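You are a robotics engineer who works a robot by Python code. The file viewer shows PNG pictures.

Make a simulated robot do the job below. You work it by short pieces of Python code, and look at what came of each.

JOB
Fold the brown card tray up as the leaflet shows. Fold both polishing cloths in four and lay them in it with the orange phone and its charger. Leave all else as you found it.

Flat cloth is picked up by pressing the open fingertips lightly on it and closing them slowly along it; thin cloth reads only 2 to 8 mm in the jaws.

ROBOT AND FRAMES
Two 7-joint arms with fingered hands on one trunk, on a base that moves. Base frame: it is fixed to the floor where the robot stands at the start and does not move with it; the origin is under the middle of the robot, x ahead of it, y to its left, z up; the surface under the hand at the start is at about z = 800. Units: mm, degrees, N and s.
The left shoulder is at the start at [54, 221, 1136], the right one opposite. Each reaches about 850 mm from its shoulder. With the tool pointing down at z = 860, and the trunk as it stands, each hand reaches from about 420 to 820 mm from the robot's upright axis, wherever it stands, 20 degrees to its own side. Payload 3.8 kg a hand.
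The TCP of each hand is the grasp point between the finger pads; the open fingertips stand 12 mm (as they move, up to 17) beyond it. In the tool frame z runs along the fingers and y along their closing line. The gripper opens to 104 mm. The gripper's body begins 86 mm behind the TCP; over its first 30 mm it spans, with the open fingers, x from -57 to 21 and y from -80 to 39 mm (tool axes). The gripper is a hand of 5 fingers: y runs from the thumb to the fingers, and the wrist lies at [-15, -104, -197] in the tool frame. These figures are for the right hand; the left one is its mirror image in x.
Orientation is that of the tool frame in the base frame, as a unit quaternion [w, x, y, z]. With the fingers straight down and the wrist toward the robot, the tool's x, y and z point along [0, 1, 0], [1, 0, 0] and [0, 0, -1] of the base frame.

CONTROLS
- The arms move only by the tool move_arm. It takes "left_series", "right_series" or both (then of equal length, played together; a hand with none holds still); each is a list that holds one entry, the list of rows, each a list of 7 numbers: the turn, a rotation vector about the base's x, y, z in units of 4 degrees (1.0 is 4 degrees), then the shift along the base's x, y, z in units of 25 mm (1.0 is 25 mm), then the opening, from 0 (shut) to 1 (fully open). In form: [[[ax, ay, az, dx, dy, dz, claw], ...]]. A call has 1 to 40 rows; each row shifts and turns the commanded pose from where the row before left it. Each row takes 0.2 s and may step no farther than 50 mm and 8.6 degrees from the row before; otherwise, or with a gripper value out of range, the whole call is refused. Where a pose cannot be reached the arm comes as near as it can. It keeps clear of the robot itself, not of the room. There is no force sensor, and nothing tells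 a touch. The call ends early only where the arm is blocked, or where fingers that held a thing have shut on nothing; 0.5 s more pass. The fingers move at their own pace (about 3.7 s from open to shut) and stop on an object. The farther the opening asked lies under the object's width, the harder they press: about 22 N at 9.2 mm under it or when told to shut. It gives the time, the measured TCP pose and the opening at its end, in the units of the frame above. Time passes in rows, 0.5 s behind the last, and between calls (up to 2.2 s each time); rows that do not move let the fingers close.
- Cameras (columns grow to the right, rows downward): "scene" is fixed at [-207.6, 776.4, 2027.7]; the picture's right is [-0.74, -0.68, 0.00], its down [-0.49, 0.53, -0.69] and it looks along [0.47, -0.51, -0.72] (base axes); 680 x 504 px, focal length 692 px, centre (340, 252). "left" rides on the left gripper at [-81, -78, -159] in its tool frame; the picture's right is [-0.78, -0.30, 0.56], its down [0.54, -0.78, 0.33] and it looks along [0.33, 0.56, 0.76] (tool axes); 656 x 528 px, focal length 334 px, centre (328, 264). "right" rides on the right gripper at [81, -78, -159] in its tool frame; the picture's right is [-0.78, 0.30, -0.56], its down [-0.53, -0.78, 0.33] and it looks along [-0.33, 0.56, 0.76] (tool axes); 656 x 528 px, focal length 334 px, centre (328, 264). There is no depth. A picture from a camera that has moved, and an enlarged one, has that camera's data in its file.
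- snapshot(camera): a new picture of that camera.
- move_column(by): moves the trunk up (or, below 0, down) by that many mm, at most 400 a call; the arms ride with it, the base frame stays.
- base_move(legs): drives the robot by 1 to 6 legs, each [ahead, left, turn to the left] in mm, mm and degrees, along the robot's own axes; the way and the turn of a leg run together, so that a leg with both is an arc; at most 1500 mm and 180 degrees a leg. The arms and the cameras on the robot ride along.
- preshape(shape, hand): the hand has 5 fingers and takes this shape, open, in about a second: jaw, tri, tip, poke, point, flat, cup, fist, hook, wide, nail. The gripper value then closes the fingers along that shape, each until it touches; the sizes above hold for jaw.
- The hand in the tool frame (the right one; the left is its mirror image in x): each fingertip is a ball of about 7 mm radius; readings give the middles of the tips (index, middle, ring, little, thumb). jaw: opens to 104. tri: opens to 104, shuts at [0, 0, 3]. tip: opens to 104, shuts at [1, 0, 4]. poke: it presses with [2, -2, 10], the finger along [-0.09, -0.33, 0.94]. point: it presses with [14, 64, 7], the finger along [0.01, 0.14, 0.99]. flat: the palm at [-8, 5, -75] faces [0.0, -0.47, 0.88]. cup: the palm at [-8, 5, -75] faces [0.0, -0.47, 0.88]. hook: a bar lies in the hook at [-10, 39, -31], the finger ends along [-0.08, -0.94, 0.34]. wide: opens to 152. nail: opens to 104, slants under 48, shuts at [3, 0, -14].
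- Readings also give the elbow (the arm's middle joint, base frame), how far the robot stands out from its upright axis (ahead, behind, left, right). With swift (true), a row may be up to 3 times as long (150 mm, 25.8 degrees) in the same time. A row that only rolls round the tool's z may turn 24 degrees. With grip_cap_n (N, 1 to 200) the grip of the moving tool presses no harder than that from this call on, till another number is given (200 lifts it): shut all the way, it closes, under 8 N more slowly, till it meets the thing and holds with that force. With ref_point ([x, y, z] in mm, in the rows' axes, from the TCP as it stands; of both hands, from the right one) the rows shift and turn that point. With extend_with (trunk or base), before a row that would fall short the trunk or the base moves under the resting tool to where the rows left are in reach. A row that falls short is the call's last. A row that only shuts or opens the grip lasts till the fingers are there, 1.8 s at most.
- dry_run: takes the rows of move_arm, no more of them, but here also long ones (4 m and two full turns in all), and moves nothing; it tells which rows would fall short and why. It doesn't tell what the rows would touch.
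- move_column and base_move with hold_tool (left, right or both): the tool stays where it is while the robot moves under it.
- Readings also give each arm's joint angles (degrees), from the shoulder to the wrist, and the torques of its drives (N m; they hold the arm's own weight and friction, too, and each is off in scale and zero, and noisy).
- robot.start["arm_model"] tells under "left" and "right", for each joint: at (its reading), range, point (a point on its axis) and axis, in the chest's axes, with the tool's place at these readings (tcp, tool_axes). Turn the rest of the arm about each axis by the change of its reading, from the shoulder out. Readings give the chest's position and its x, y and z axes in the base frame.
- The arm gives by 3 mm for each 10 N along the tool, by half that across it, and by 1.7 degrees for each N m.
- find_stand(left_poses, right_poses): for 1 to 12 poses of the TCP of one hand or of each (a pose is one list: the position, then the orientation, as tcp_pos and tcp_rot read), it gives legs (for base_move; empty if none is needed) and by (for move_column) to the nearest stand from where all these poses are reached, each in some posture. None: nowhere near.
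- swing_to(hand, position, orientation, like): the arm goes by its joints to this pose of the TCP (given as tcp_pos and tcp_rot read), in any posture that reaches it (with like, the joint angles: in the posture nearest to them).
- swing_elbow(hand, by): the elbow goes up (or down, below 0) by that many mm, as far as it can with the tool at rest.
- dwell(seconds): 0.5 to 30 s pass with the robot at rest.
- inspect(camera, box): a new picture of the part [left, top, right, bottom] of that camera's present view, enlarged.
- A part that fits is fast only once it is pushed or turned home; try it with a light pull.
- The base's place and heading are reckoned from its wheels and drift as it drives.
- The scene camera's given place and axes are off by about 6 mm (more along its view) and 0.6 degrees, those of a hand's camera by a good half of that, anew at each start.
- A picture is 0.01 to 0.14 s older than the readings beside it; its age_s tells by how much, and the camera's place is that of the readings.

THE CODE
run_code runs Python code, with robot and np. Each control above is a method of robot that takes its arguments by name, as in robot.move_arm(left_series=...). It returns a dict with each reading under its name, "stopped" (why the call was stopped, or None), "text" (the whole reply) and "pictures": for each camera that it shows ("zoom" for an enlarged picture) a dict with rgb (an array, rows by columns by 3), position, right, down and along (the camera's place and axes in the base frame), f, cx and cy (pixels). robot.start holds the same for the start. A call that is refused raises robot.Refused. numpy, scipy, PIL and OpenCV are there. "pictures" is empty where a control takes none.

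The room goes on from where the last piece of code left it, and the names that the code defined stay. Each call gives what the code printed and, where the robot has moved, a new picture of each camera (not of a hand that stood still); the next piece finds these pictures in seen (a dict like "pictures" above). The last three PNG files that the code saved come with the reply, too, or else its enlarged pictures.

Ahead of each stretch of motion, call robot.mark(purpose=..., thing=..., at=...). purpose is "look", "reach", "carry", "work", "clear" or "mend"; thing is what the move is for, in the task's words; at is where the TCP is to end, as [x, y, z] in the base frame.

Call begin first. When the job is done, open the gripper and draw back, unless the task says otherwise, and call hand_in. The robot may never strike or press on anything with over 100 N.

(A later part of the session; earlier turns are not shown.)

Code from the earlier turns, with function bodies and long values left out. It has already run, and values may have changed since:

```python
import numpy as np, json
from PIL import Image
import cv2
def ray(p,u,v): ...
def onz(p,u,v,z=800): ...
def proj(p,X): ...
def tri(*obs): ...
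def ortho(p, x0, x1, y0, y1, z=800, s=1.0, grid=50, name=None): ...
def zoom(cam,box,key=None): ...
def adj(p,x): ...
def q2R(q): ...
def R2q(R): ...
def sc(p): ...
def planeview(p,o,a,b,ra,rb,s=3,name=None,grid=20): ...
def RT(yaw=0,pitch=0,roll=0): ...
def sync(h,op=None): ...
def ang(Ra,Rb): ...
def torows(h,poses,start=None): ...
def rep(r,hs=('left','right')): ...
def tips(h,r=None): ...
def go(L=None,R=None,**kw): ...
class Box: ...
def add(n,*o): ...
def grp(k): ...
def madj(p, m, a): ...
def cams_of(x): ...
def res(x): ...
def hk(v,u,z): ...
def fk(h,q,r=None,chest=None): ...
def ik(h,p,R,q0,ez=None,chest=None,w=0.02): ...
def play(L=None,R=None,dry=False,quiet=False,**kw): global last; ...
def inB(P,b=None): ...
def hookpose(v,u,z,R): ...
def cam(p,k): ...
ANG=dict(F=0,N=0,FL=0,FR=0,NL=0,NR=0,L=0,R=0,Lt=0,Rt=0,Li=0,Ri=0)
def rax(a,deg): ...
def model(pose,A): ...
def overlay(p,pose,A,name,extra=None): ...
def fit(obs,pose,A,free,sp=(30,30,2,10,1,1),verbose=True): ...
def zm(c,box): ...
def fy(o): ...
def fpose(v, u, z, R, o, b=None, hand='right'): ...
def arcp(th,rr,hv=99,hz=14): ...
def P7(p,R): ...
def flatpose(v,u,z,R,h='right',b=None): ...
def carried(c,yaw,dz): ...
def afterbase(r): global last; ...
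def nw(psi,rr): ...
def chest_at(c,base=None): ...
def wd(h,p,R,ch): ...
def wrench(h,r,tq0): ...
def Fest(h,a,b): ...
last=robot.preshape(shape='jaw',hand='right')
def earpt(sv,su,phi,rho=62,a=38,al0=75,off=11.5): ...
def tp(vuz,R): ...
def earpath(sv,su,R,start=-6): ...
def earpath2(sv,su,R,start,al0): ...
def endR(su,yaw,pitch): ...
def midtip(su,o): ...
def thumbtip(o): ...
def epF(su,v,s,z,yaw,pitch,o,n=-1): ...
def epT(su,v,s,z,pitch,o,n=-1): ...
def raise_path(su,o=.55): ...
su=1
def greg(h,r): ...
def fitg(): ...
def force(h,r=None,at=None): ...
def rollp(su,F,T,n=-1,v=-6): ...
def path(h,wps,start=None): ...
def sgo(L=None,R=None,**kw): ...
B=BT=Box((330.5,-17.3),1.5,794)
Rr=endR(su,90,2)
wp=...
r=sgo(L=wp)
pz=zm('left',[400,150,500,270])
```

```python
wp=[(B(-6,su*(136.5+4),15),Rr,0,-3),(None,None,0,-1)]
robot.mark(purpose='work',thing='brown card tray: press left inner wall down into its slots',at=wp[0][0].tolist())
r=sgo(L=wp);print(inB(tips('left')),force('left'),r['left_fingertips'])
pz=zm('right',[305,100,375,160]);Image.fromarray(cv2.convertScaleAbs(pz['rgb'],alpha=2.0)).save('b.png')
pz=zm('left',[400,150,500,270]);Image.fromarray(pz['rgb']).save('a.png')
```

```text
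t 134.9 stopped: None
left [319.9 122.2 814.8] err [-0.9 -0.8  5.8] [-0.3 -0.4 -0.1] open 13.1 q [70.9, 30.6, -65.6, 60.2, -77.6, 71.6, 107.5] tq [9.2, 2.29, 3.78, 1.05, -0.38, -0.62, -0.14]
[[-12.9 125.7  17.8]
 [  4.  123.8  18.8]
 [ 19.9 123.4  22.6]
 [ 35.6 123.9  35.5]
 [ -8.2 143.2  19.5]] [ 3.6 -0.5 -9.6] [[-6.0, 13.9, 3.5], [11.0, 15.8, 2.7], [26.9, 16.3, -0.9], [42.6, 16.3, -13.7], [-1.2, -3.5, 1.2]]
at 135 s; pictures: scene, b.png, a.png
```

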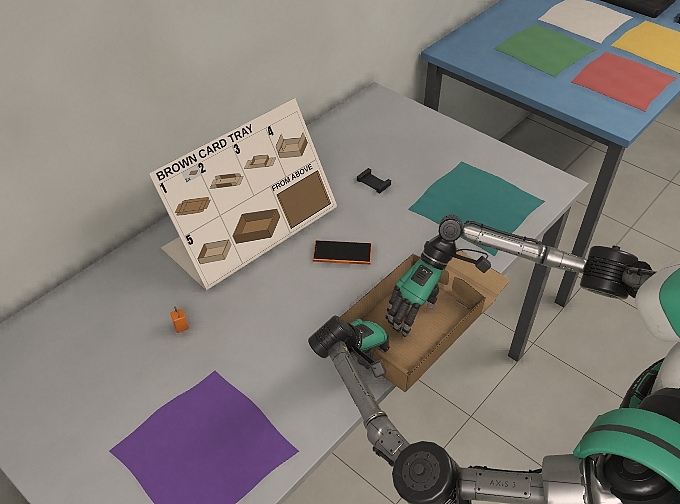

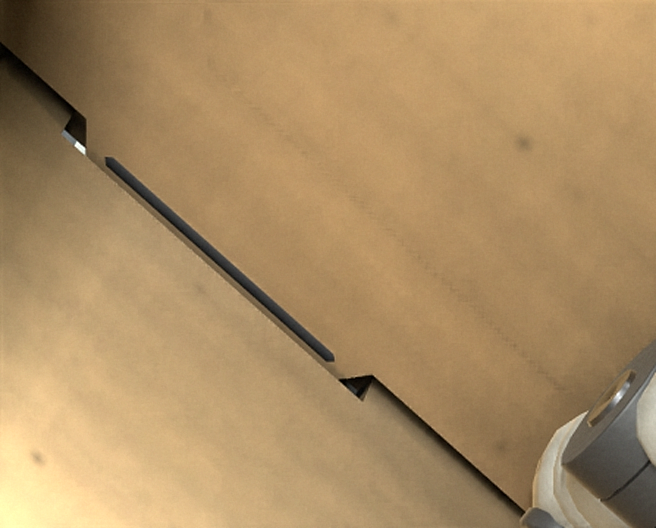

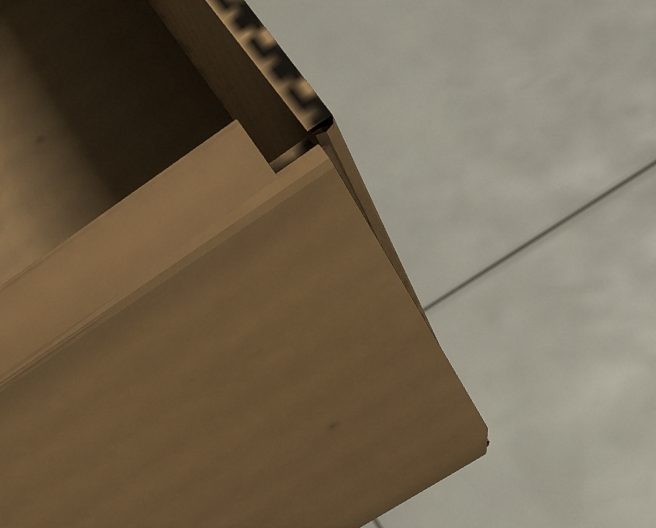

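```python
wp=[(B(-6,su*(136.5+4),5),Rr,0,-2)]
r=sgo(L=wp);print(inB(tips('left')),force('left'),r['left_fingertips'])
pz=zm('right',[305,100,375,160]);Image.fromarray(cv2.convertScaleAbs(pz['rgb'],alpha=2.0)).save('b.png')
pz=zm('left',[400,150,500,270]);Image.fromarray(pz['rgb']).save('a.png')
```

```text
t 135.6 stopped: None
left [320.2 121.9 812.7] err [-0.6 -1.1 13.7] [-0.6 -0.7 -0.1] open 13.6 q [70.6, 30.3, -65.5, 59.6, -77.4, 71.3, 106.8] tq [4.29, 1.0, -0.15, -1.37, -1.21, -1.12, -0.36]
[[-12.6 125.4  15.8]
 [  5.  124.9  16.2]
 [ 20.2 123.1  20.7]
 [ 35.8 123.7  33.6]
 [ -7.9 142.9  17.3]] [  6.8  -3.1 -21.8] [[-6.0, 13.9, 3.5], [11.6, 14.3, 3.3], [26.9, 16.3, -0.9], [42.6, 16.3, -13.7], [-1.2, -3.5, 1.2]]
at 136 s; pictures: scene, b.png, a.png
```

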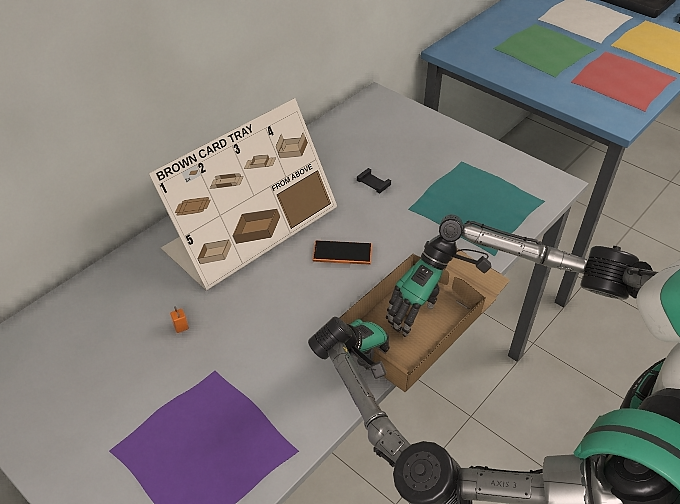

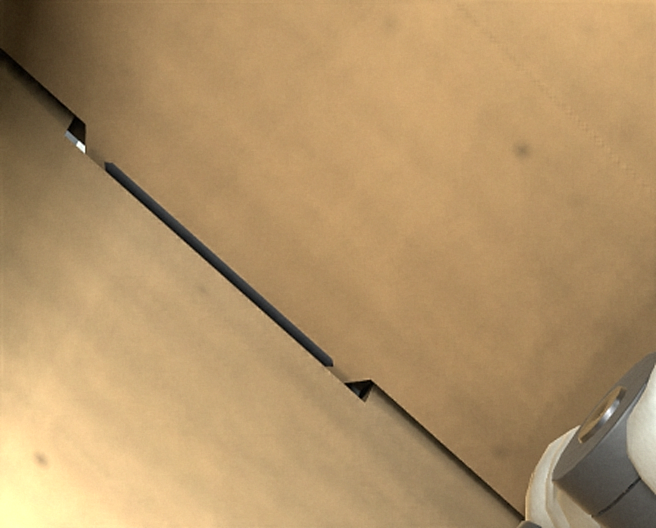

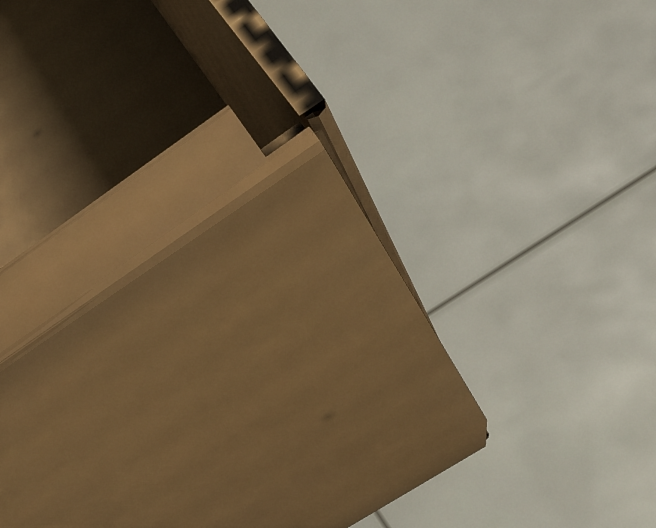

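```python
wp=[(B(-6,su*(136.5+0),19),Rr,0,-1),(B(-6,su*(136.5+0),21),Rr,.27,-4)]
r=sgo(L=wp);print(inB(tips('left')),force('left'),r['left_fingertips'])
pz=zm('right',[305,100,375,160]);Image.fromarray(cv2.convertScaleAbs(pz['rgb'],alpha=2.0)).save('b.png')
pz=zm('right',[260,40,460,240]);Image.fromarray(pz['rgb']).save('a.png')
```

```text
t 137.5 stopped: None
left [320.  118.5 815.4] err [-0.9 -0.5  0.4] [-0.2 -0.2 -0.1] open 28.4 q [71.1, 30.4, -65.9, 60.7, -77.8, 71.5, 108.4] tq [12.26, 1.57, 6.09, 3.28, 0.41, -0.43, 0.02]
[[-12.9 116.4  18.2]
 [  3.8 114.9  18. ]
 [ 19.8 115.   21.8]
 [ 35.1 113.   34.6]
 [ -6.8 158.   18.6]] [ 1.7 -1.  -2.4] [[-5.9, 19.5, 3.9], [10.8, 20.9, 4.2], [26.8, 20.9, 0.5], [42.1, 23.4, -12.2], [0.1, -22.1, 2.0]]
at 138 s; pictures: scene, left, b.png, a.png
```

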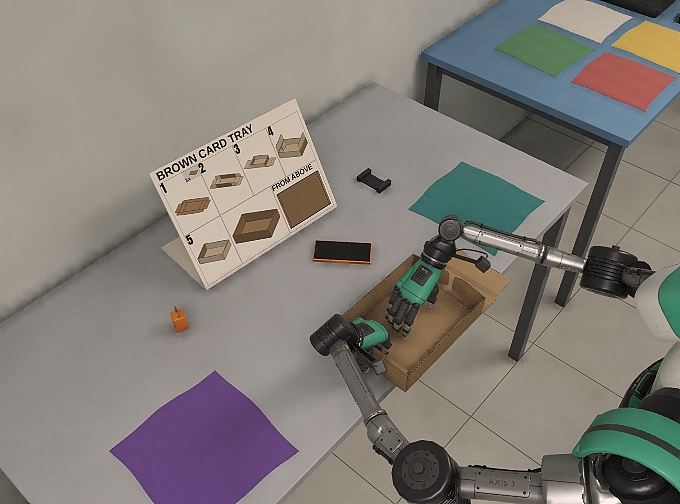

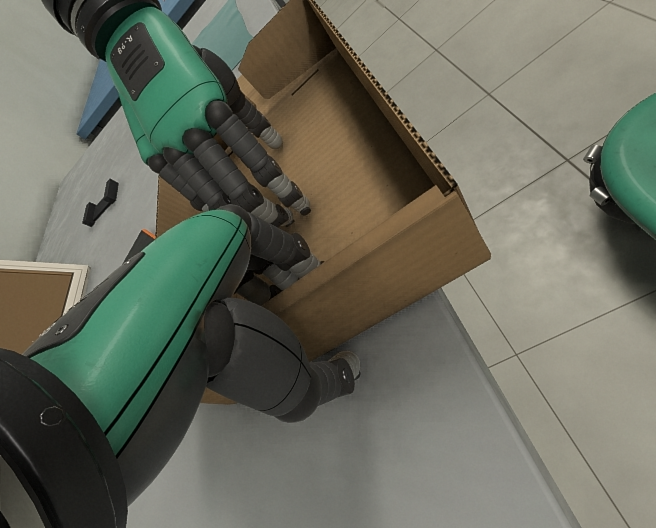

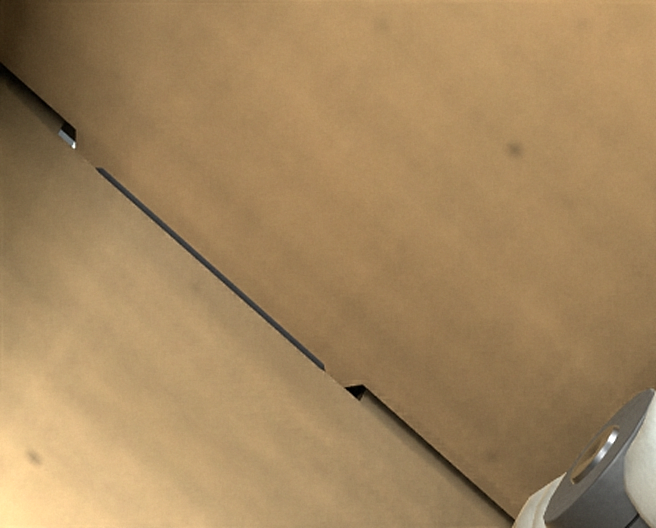

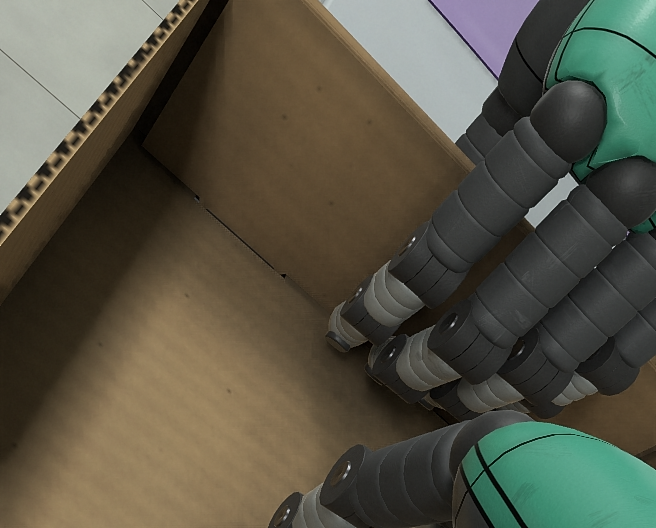

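```python
wp=[(B(-6,su*(136.5+2),55),endR(su,90,0),.33,-1),epF(su,5,-21,88,90,0,.36,-1),epF(su,5,-5,90,90,0,.36,-1)]
robot.mark(purpose='reach',thing='brown card tray: top of the left inner wall',at=wp[-1][0].tolist())
r=sgo(L=wp);print(inB(tips('left')))
pl=zm('left',[270,220,560,450]);p2=zm('scene',[320,310,440,400]);pr=zm('right',[260,0,540,230])
```

```text
t 138.6 stopped: None
left [319.  140.3 889.4] err [-1.4  0.4  1.4] [ 0.1 -0.2 -0.1] open 36.4 q [77.4, 34.7, -64.9, 66.5, -77.5, 78.1, 114.6] tq [11.98, 0.35, 6.87, 2.41, 0.44, -0.33, 0.04]
[[-12.8 133.2  91.7]
 [  3.5 132.   91.3]
 [ 19.7 132.3  95.7]
 [ 34.3 129.4 107.6]
 [ -7.2 184.7  92.3]]
at 139 s; pictures: scene, left, 252_zoom.png, 253_zoom.png, 254_zoom.png
```

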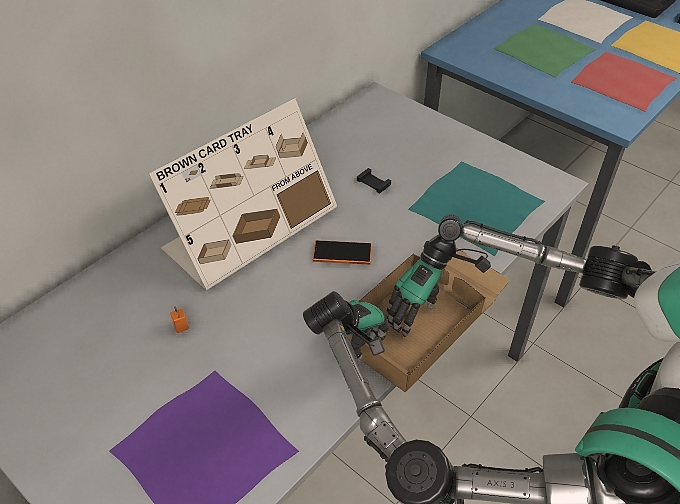

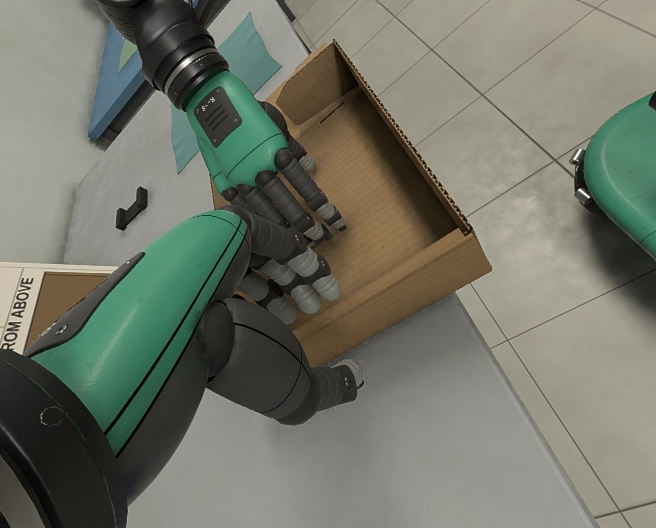

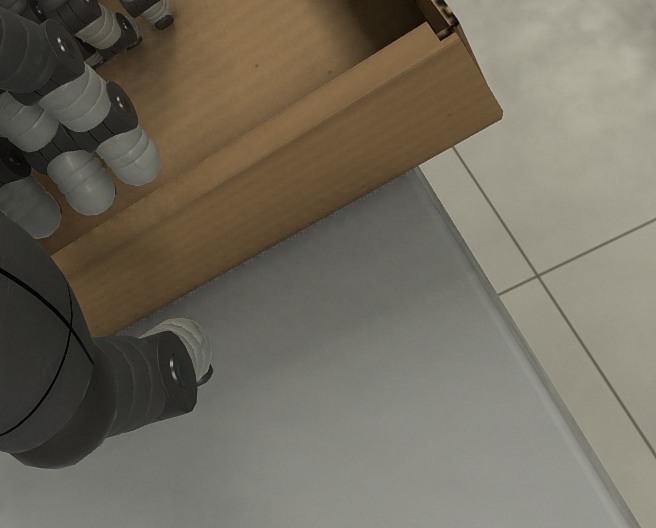

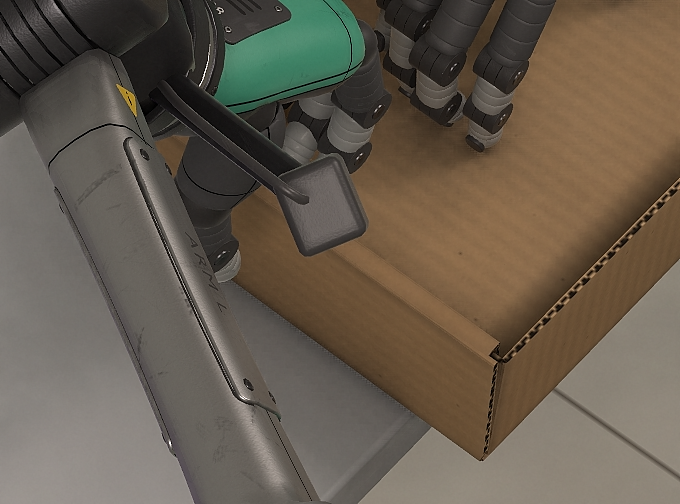

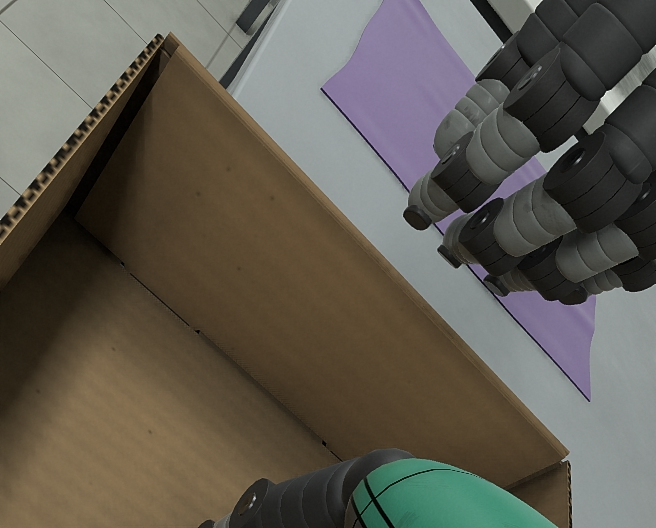

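```python
a=tri((pl,427,23),(p2,499,341));print('inner top corner',inB(a[0]),a[1])
a=tri((pl,456,34),(p2,497,359));print('outer top corner',inB(a[0]),a[1])
a=tri((pl,502,118),(p2,483,459));print('outer bottom corner',inB(a[0]),a[1])
for z in(68,72): print(inB(onz(pl,427,23,794+z)),inB(onz(pl,170,180,794+z)))
print(proj(pl,tips('left')[:3]).round())
```

```text
inner top corner [[-93.6 134.8  72.2]] [0.3, 0.3]
outer top corner [[-97.6 141.3  71.9]] [0.5, 0.5]
outer bottom corner [[-97.1 141.4   6.8]] [0.3, 0.3]
[[-93.7 132.8  68. ]] [[-10.1 131.8  68. ]]
[[-93.6 135.   72. ]] [[-11.8 134.   72. ]]
[[134. 157.]
 [ 89. 183.]
 [ 36. 209.]]
at 139 s; pictures: none, as the robot has not moved
```

```python
wp=[epF(su,5,-2.5,80,90,0,.36,-1),epF(su,5,-2.5,59,90,0,.36,-4)]
robot.mark(purpose='work',thing='brown card tray: press top of left inner wall down till the tabs click',at=wp[-1][0].tolist())
r=sgo(L=wp);print(inB(tips('left')),force('left'))
pz=zm('right',[305,100,375,160]);Image.fromarray(cv2.convertScaleAbs(pz['rgb'],alpha=2.0)).save('b.png')
pz=zm('right',[260,0,540,230]);Image.fromarray(pz['rgb']).save('a.png')
```

```text
t 140.0 stopped: None
left [319.3 139.8 872.5] err [-1.  -2.6 15.5] [-1.4 -0.5 -0.1] open 36.7 q [75.5, 34.2, -64.7, 64.6, -76.7, 76.5, 111.9] tq [3.63, 2.54, -1.6, -0.48, -1.59, 0.56, -0.35]
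[[-12.4 133.3  76.5]
 [  3.9 133.   76. ]
 [ 20.  131.8  79.5]
 [ 34.6 129.2  91.6]
 [ -6.9 184.   74.7]] [  0.7   0.6 -20.7]
at 140 s; pictures: scene, left, b.png, a.png
```

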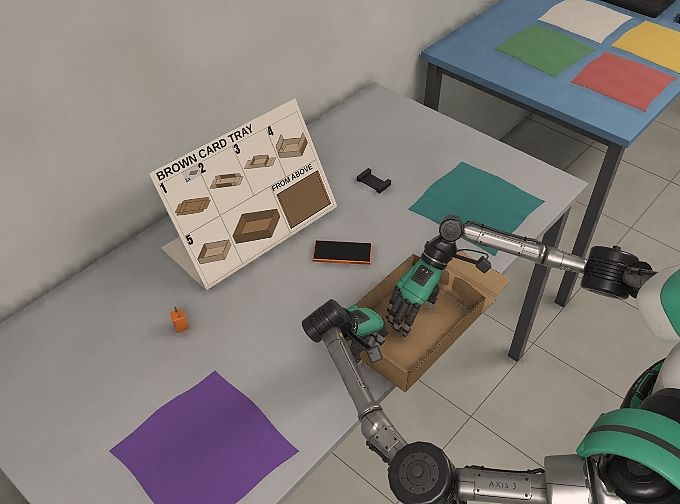

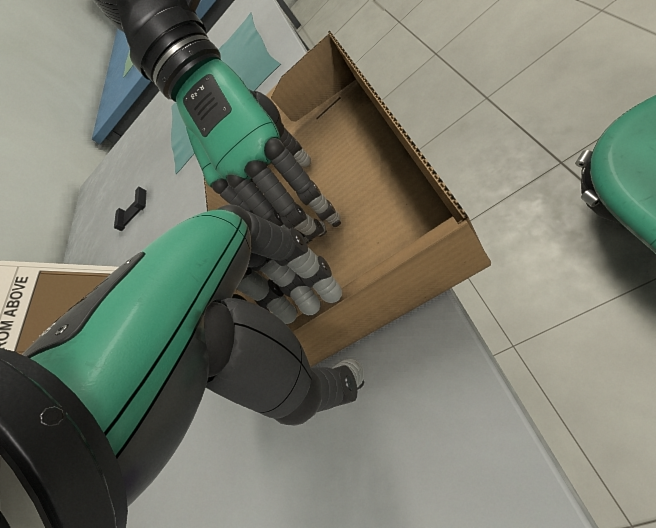

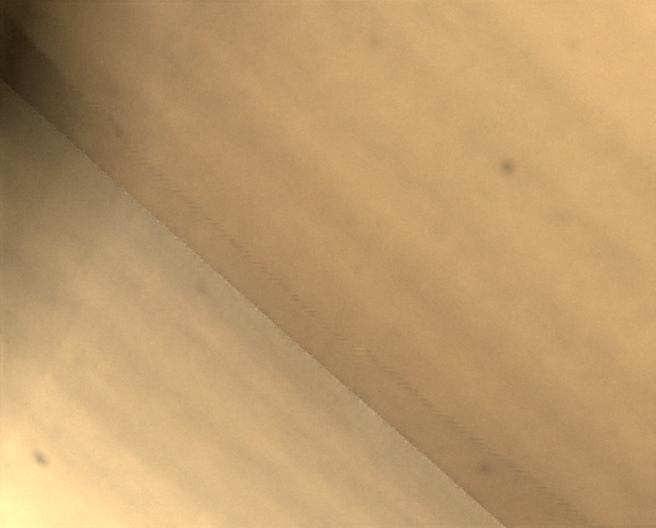

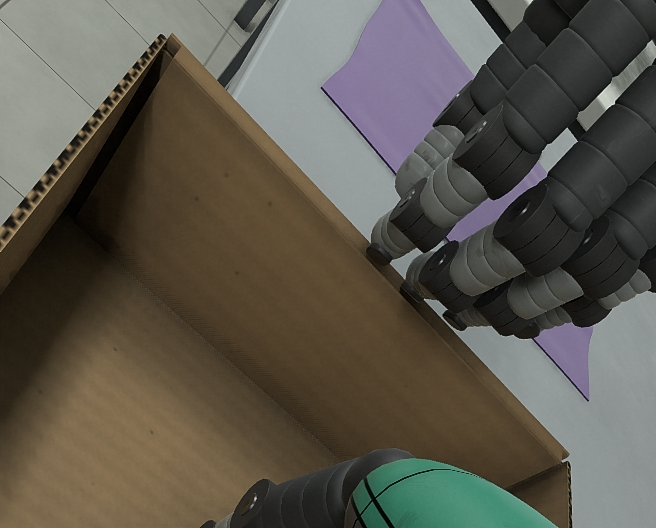

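```python
pl=zm('left',[240,20,380,140]);p2=zm('scene',[420,250,520,330]);pr=zm('right',[0,380,300,528])
```

```text
at 140 s; pictures: 261_zoom.png, 262_zoom.png, 263_zoom.png
```

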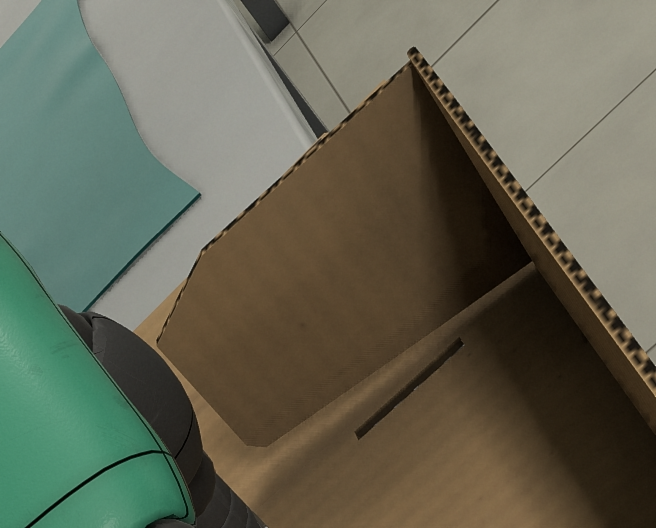

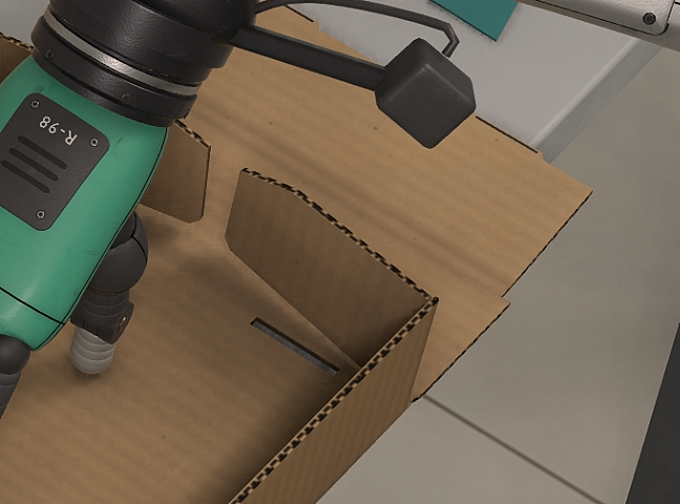

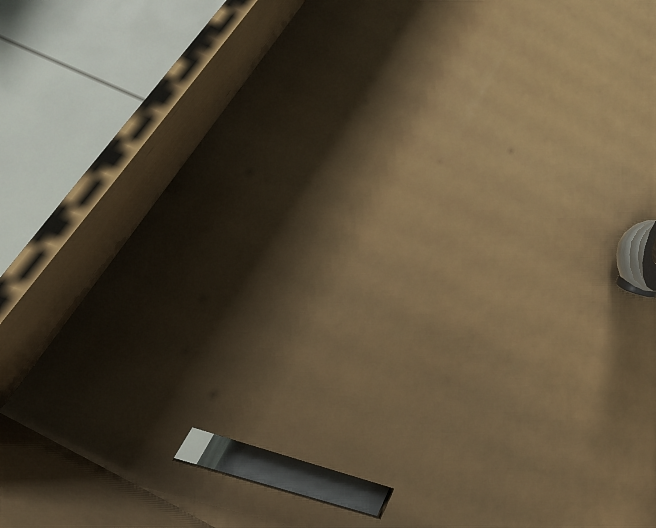

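```python
obs=[(p2,'earNR_tip',242,171),(p2,'earNR_ch',298,191),(p2,'earNR_in',226,243),(p2,'wallNR',432,298),(p2,'slotNR_i',254,321),(p2,'slotNR_o',337,372),(p2,'inR_N',592,190),(p2,'outR_N',508,302),(p2,'earFR_tip',208,148),(p2,'earFR_in',203,214),
(pl,'wallNR',410,53),(pl,'earNR_ch',204,253),(pl,'earNR_tip',159,343),(pl,'earNR_in',246,444),(pl,'slotNR_o',461,341),(pl,'slotNR_i',356,436)]
pose3,A3=fit(obs,[330.5,-17.3,796.5,1.5,0,0],dict(ANG,F=89,N=89,NR=79,FR=79),['N','NR','FR'],sp=(3,3,1,1,.3,.3))
pan,pt=model(pose3,A3);print({k:inB(pt[k])[0].tolist() for k in('earNR_in','earFR_in','earNR_ch','baseNR')})
for n,a,b in[('in',(226,243),(246,444)),('bot',(232,251),(267,446)),('slot_i',(254,321),(356,436))]:
    t=tri((p2,*a),(pl,*b));print(n,inB(t[0]),t[1])
```

```text
pose [ 3.317e+02 -1.520e+01  7.977e+02  1.300e+00 -2.000e-01 -1.000e-01] {'N': np.float64(88.0), 'NR': np.float64(81.0), 'FR': np.float64(77.9)} res mm [3.  3.2 1.9 3.3 0.3 0.6 0.5 1.1 0.9 2.  0.9 0.1 1.2 0.6 3.3 2.8]
{'earNR_in': [-8.2, -148.6, 12.2], 'earFR_in': [10.3, -153.6, 10.6], 'earNR_ch': [-34.4, -144.5, 60.4], 'baseNR': [-97.6, -134.1, 4.3]}
in [[  -8.1 -145.3   14.7]] [0.4, 0.4]
bot [[ -10.7 -147.8    9. ]] [1.3, 1.3]
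slot_i [[ -34.  -129.4    4.2]] [1.1, 1.1]
at 140 s; pictures: none, as the robot has not moved
```

```python
B=BT=Box((331,-15),1.4,794);su=-1
wR=[(B(-3,-35,55),None,None,-2),(B(-5,-60,110),RT(85,5),.75,-2),epF(su,-40,70,160,40,38,.62,-7),epF(su,-122,95,60,20,57,.55,-4),epF(su,-120,93,-20,20,57,.55,-3),epF(su,-77,92,-23,20,57,.55,-2)]
wL=[epF(1,5,-2.5,95,90,0,.4,-3),(B(-5,130,105),RT(-88.6),.5,-3),(B(-5,50,95),None,.75,-4),(B(-5,35,30),None,.8,-4),(B(-5,35,15),None,.8,-2),(B(-5,35,2),None,.8,-2)]
robot.mark(purpose='reach',thing='brown card tray: right end flap, the left hand holding the base',at=wR[-1][0].tolist())
r=sgo(L=wL,R=wR);print(inB(tips('right')),inB(tips('left')),force('left'),force('right'))
p2=zm('scene',[400,215,580,350]);pl=zm('left',[130,0,430,240])
```

```text
t 144.5 stopped: None
left [327.2  17.9 810. ] err [ 2.1 -2.  14. ] [-0.6 -0.7  0.1] open 83.1 q [73.7, 17.6, -69.9, 55.2, -82.8, 66.6, 115.8] tq [3.42, 0.38, -1.57, 0.22, -1.01, 0.5, -0.12]
right [ 234.6 -242.5  743. ] err [ 0.3  0.9 -0.2] [ 0.2 -0.4  0.2] open 57.0 q [-12.3, 7.5, 11.8, 94.6, 129.6, -35.8, -120.8] tq [4.99, 2.53, 1.28, 8.28, 0.64, -0.64, 0.01]
[[ -83.7 -211.8  -22.1]
 [ -77.5 -227.7  -23.5]
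 [ -74.2 -244.3  -20.4]
 [ -76.7 -261.7  -10.6]
 [-118.1 -230.9  -84.6]] [[ -9.  -16.1  12.6]
 [  7.2 -12.7  14.1]
 [ 24.9 -15.6  16.4]
 [ 39.6 -15.2  32.4]
 [ -2.7  83.9  12.5]] [  0.2  -2.2 -21.1] [2.5 1.  0.4]
at 144 s; pictures: scene, right, left, 266_zoom.png, 267_zoom.png
```

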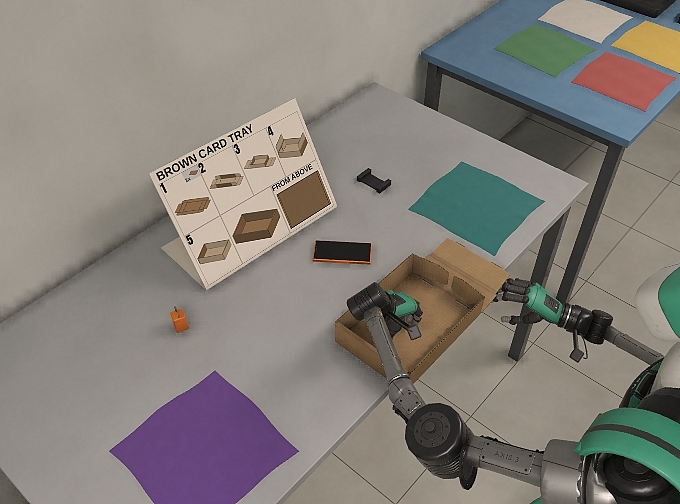

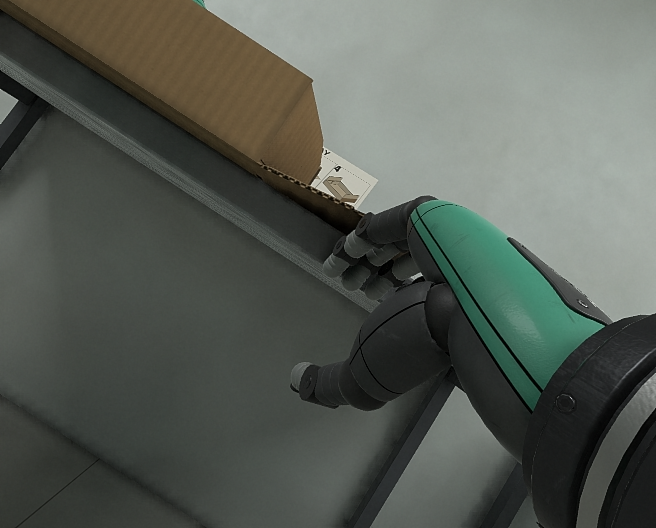

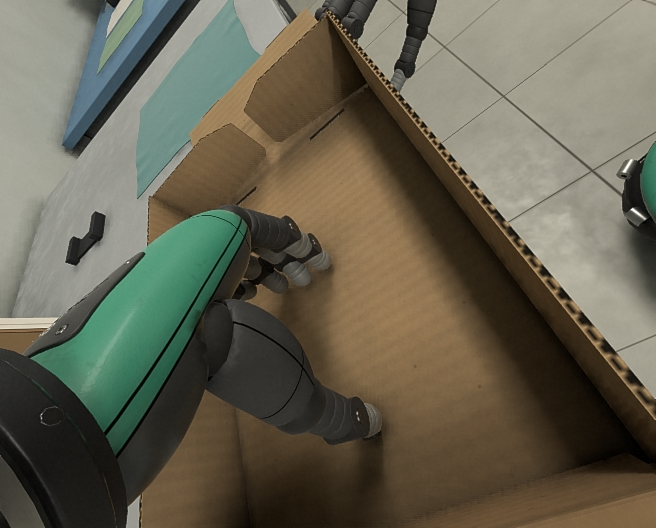

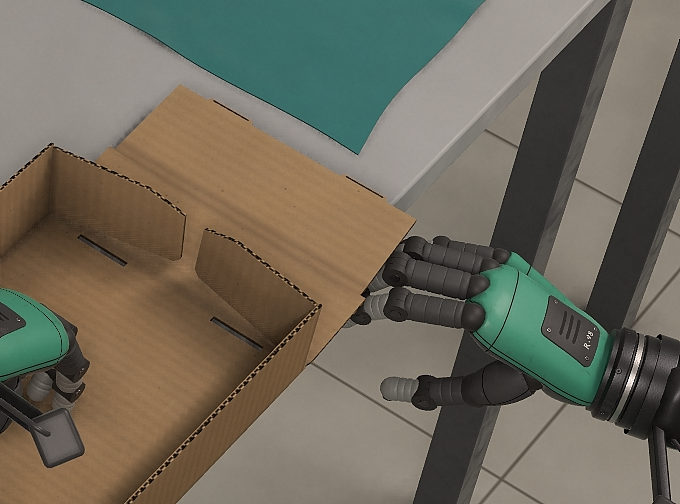

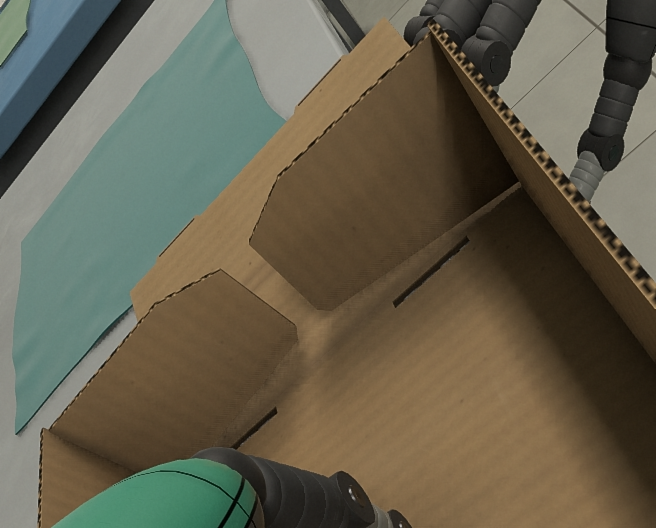

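```python
upR=raise_path(su)
upR[-1]=rollp(su,(-24,103),(19,47),-2)
rollR=[rollp(su,(-40,93),(19,47),-2),rollp(su,(-45,79),(19,45),-2),rollp(su,(-41,63),(18,43),-2),rollp(su,(-36,51),(18,40),-2),rollp(su,(-31,38),(17,33),-2),rollp(su,(-26,22),(16,21),-2)]
go(R=upR+rollR,dry=True)
q=np.array(last['right_joint angles'])
for i,(p,R,o) in enumerate(path('right',upR+rollR)):
    q,e,ea,el=ik('right',p,R,q)
    if i%4==0: print(i,q.round(),round(e,1),el.round())
robot.mark(purpose='work',thing='brown card tray: raise right end wall',at=upR[-1][0].tolist())
r=sgo(R=upR[:4]);print(inB(tips('right')),force('right'))
p2=zm('scene',[400,215,580,350]);pl=zm('left',[130,0,430,240])
```

```text
every row is in reach
right fingertips at the last pose, as now bent (base frame): [[322.0, -109.0, 816.0], [339.0, -110.0, 815.0], [355.0, -108.0, 819.0], [371.0, -105.0, 832.0], [329.0, -182.0, 815.0]]
0 [ -13.    9.   11.   98.  129.  -33. -118.] 0.0 [-278. -288.  869.]
4 [ -12.   21.    9.  102.  128.  -33. -106.] 0.0 [-264. -343.  882.]
8 [  1.  34.   2.  94. 130. -48. -96.] 0.0 [-198. -400.  906.]
12 [ 32.  35. -13.  65. 128. -77. -94.] 0.0 [ -73. -391.  937.]
16 [  65.   21.  -26.   19.  120. -101. -106.] 0.0 [  47. -317. 1018.]
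20 [ 57.  26. -29.  46. 113. -88. -91.] 0.0 [  20. -342.  991.]
24 [ 59.  29. -38.  57. 101. -83. -80.] 0.0 [  22. -353. 1001.]
28 [ 62.  29. -44.  61.  92. -82. -74.] 0.0 [  28. -352. 1010.]
t 146.6 stopped: None
right [ 256.6 -231.3  833.7] err [ 0.   0.3 -0.7] [-0.1  0.   0.2] open 57.1 q [-4.4, 31.7, 5.0, 98.2, 129.6, -42.0, -97.6] tq [6.93, 6.16, 4.5, 7.12, 1.0, -0.3, 0.07]
[[ -67.3 -195.    66.8]
 [ -54.9 -206.5   67.3]
 [ -46.1 -221.2   69.8]
 [ -41.8 -238.1   79.8]
 [ -93.1 -226.5    6.6]] [0.5 1.4 0.7]
at 147 s; pictures: scene, right, 272_zoom.png, 273_zoom.png
```

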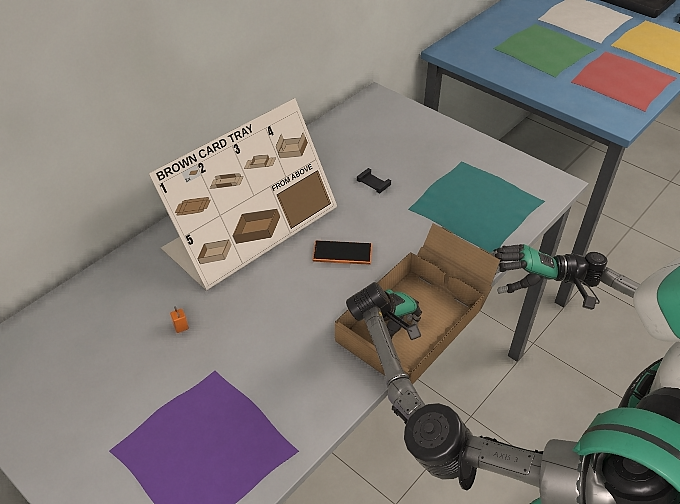

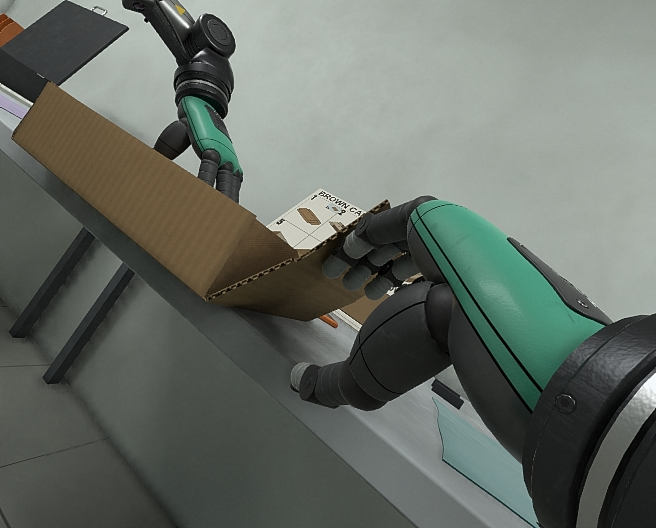

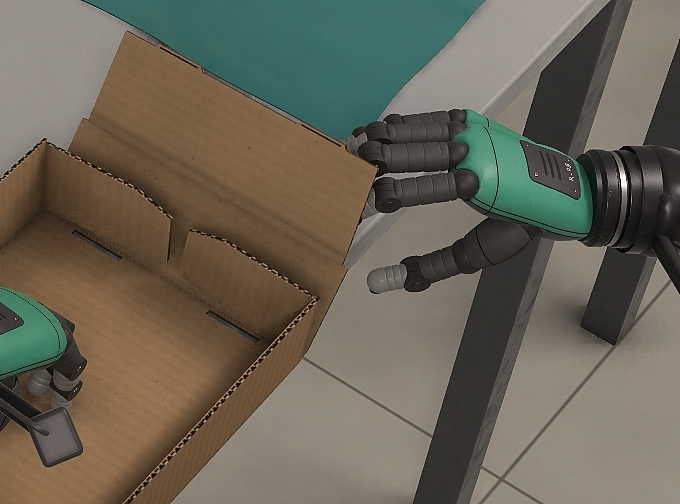

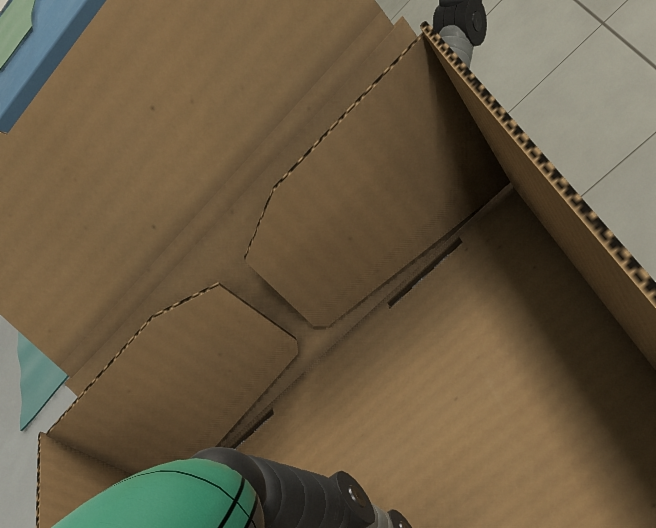

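```python
r=sgo(R=upR[4:]);print(inB(tips('right')),force('right'))
p2=zm('scene',[390,215,570,350]);pl=zm('left',[130,0,430,240])
```

```text
t 149.5 stopped: None
right [ 326.3 -152.4  873.3] err [-2.  -1.3  2.3] [ 0.3 -0.2 -0.7] open 58.0 q [57.5, 22.8, -24.0, 33.5, 122.0, -95.5, -100.1] tq [15.76, 1.57, 2.39, 5.15, 0.68, -0.3, 0.05]
[[ -15.  -110.1  106. ]
 [   2.9 -113.6  104.5]
 [  19.7 -115.7  108.4]
 [  35.4 -124.1  116.6]
 [  -7.4 -156.5   48.7]] [-0.9  2.6 -2.9]
at 150 s; pictures: scene, right, 277_zoom.png, 278_zoom.png
```

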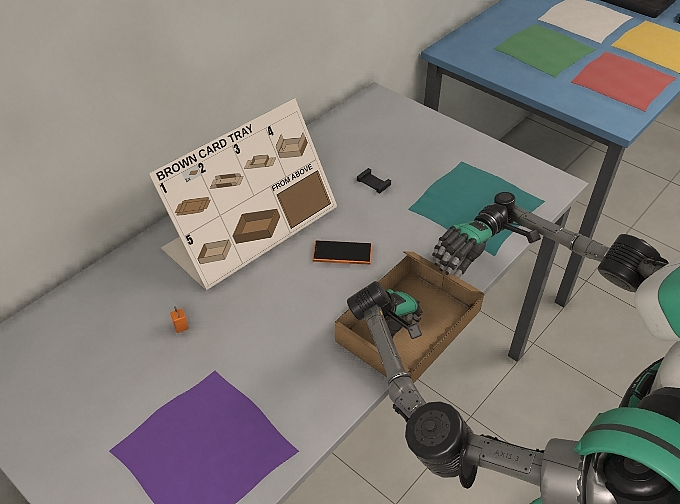

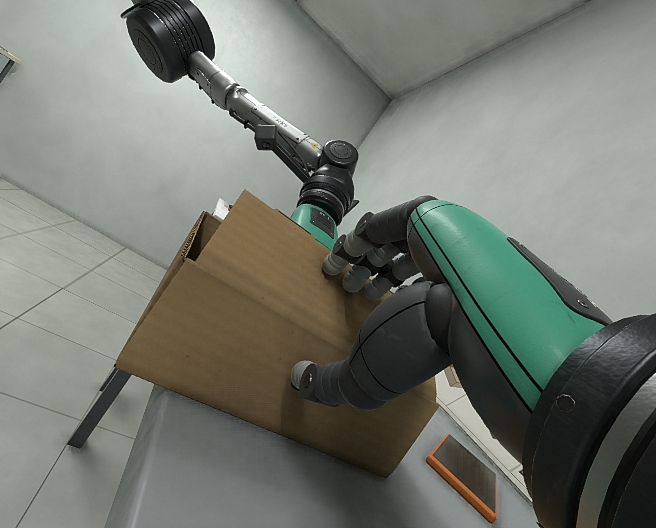

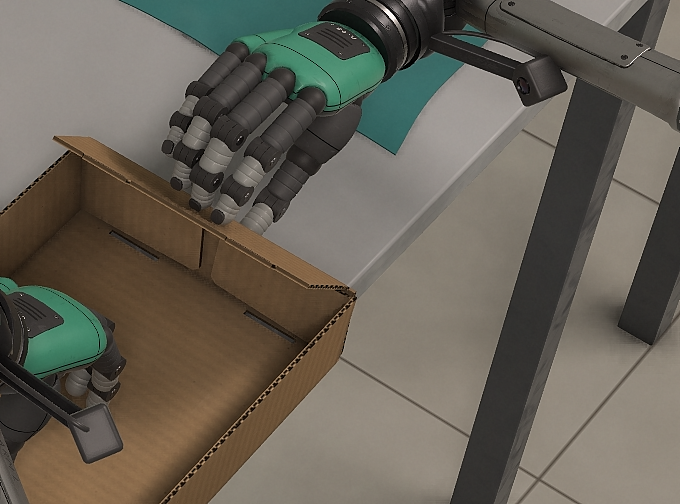

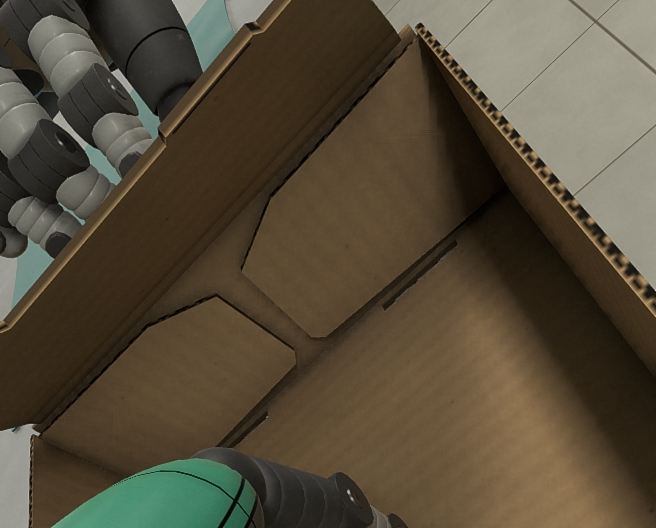

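```python
pr=cam(seen['right'],'right')
obs=[(p2,'slotFR_o',110,231),(p2,'slotFR_i',159,258),(p2,'slotNR_i',245,312),(p2,'slotNR_o',294,340),(p2,'wallNR',353,294),(p2,'inR_N',308,284),(p2,'inR_F',53,137),
(pr,'inR_N',244,190),(pr,'outR_N',188,259),(pr,'baseNR',117,367),(pr,'baseFR',386,477)]
pose3,A3=fit(obs,[335,-14,796.5,1.5,0,0],dict(ANG,F=88,N=88,R=90,Rt=20,Ri=20),['N','R','Rt','Ri'],sp=(9,9,1,3,.3,.3))
print(inB(pose3[:3]))
```

```text
pose [ 3.329e+02 -1.630e+01  7.992e+02  3.600e+00  0.000e+00 -2.000e-01] {'N': np.float64(91.3), 'R': np.float64(93.5), 'Rt': np.float64(11.7), 'Ri': np.float64(34.6)} res mm [0.6 1.8 0.6 0.6 0.6 1.1 0.5 0.7 0.5 2.6 3.8]
[[ 1.9 -1.4  5.2]]
at 150 s; pictures: none, as the robot has not moved
```

```python
B=BT=Box((332.9,-16.3),3.6,794)
rollR=[rollp(su,(-39,93),(20,47),-2),rollp(su,(-44,79),(19,45),-2),rollp(su,(-41,63),(18,43),-2),rollp(su,(-37,51),(18,40),-2)]
robot.mark(purpose='work',thing='brown card tray: roll right inner wall over the ears',at=rollR[-1][0].tolist())
r=sgo(R=rollR);print(inB(tips('right')),force('right'))
p2=zm('scene',[390,215,570,350]);pl=zm('left',[130,0,430,240])
```

```text
t 151.6 stopped: None
right [ 333.9 -142.7  845.2] err [-1.   1.   2.9] [ 0.5 -0.6 -0.8] open 38.8 q [62.9, 29.1, -43.1, 57.1, 97.4, -82.7, -79.0] tq [14.45, 3.08, 4.05, 2.46, -0.21, 0.18, -0.05]
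[[ -12.8 -100.2   52.8]
 [   4.   -98.9   54.7]
 [  20.2 -104.    56.3]
 [  36.5 -104.3   68.6]
 [  -7.6 -148.3   43.3]] [ 0.8 -1.  -6.5]
at 152 s; pictures: scene, right, 282_zoom.png, 283_zoom.png
```

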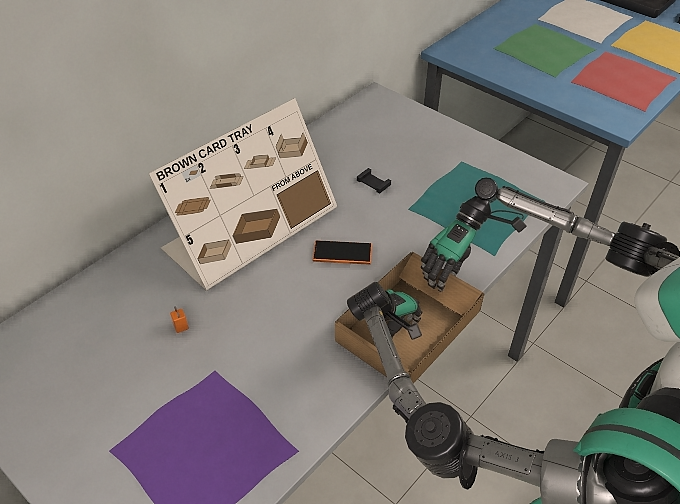

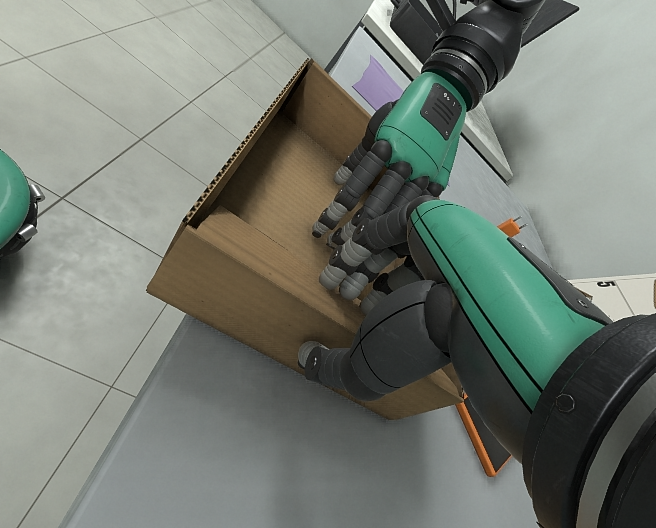

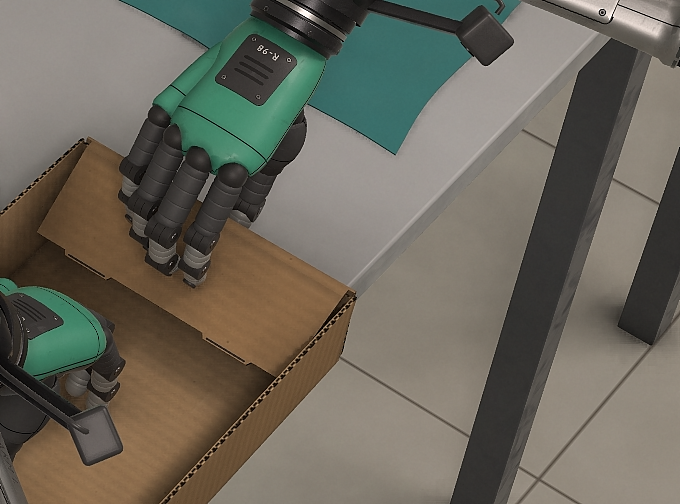

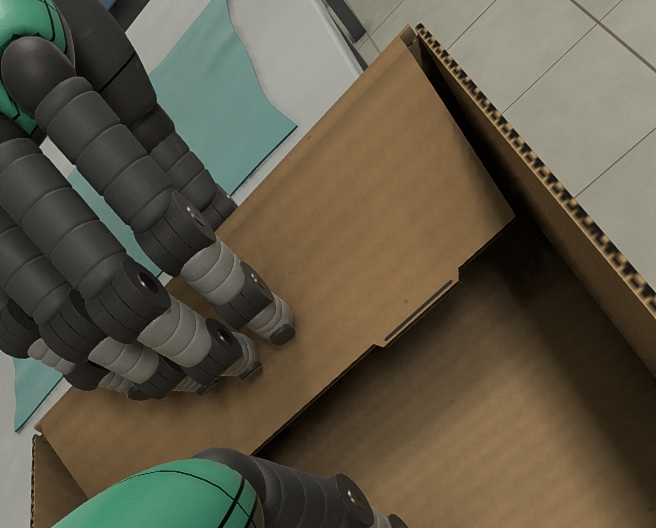

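```python
Rr=endR(su,90,2)
wp=[rollp(su,(-35,37),(17,32),-2),rollp(su,(-31,25),(16,22),-2),rollp(su,(-27,18),(15,17),-2),
(B(-6,su*(136.5-3),20),Rr,.15,-2),(B(-6,su*(136.5+0),23),Rr,0,-2),(B(-6,su*(136.5+3),25),Rr,0,-2),(None,None,0,-2)]
robot.mark(purpose='work',thing='brown card tray: press right inner wall out against the ears',at=wp[-2][0].tolist())
r=sgo(R=wp);print(inB(tips('right')),force('right'),r['right_fingertips'])
pl=zm('left',[200,60,380,220]);pz=zm('left',[290,90,360,150]);Image.fromarray(cv2.convertScaleAbs(pz['rgb'],alpha=2.0)).save('b.png');Image.fromarray(pl['rgb']).save('a.png')
```

```text
t 154.9 stopped: None
right [ 333.3 -152.3  817.7] err [-2.4  3.6 -1.3] [ 0.2 -1.  -0.3] open 24.7 q [63.5, 29.0, -47.4, 58.5, 90.2, -81.4, -76.5] tq [19.02, 6.79, 7.24, 2.65, -0.26, -0.17, 0.02]
[[ -15.3 -113.5   20. ]
 [   2.9 -114.6   20.8]
 [  19.8 -115.4   25. ]
 [  34.5 -116.9   37.3]
 [  -9.3 -148.7   20.5]] [ 0.2 -7.5  3. ] [[7.3, 22.1, 4.4], [-10.9, 21.1, 3.9], [-27.8, 20.5, -0.1], [-42.8, 19.5, -12.1], [1.1, -13.1, 2.7]]
at 155 s; pictures: scene, right, b.png, a.png
```

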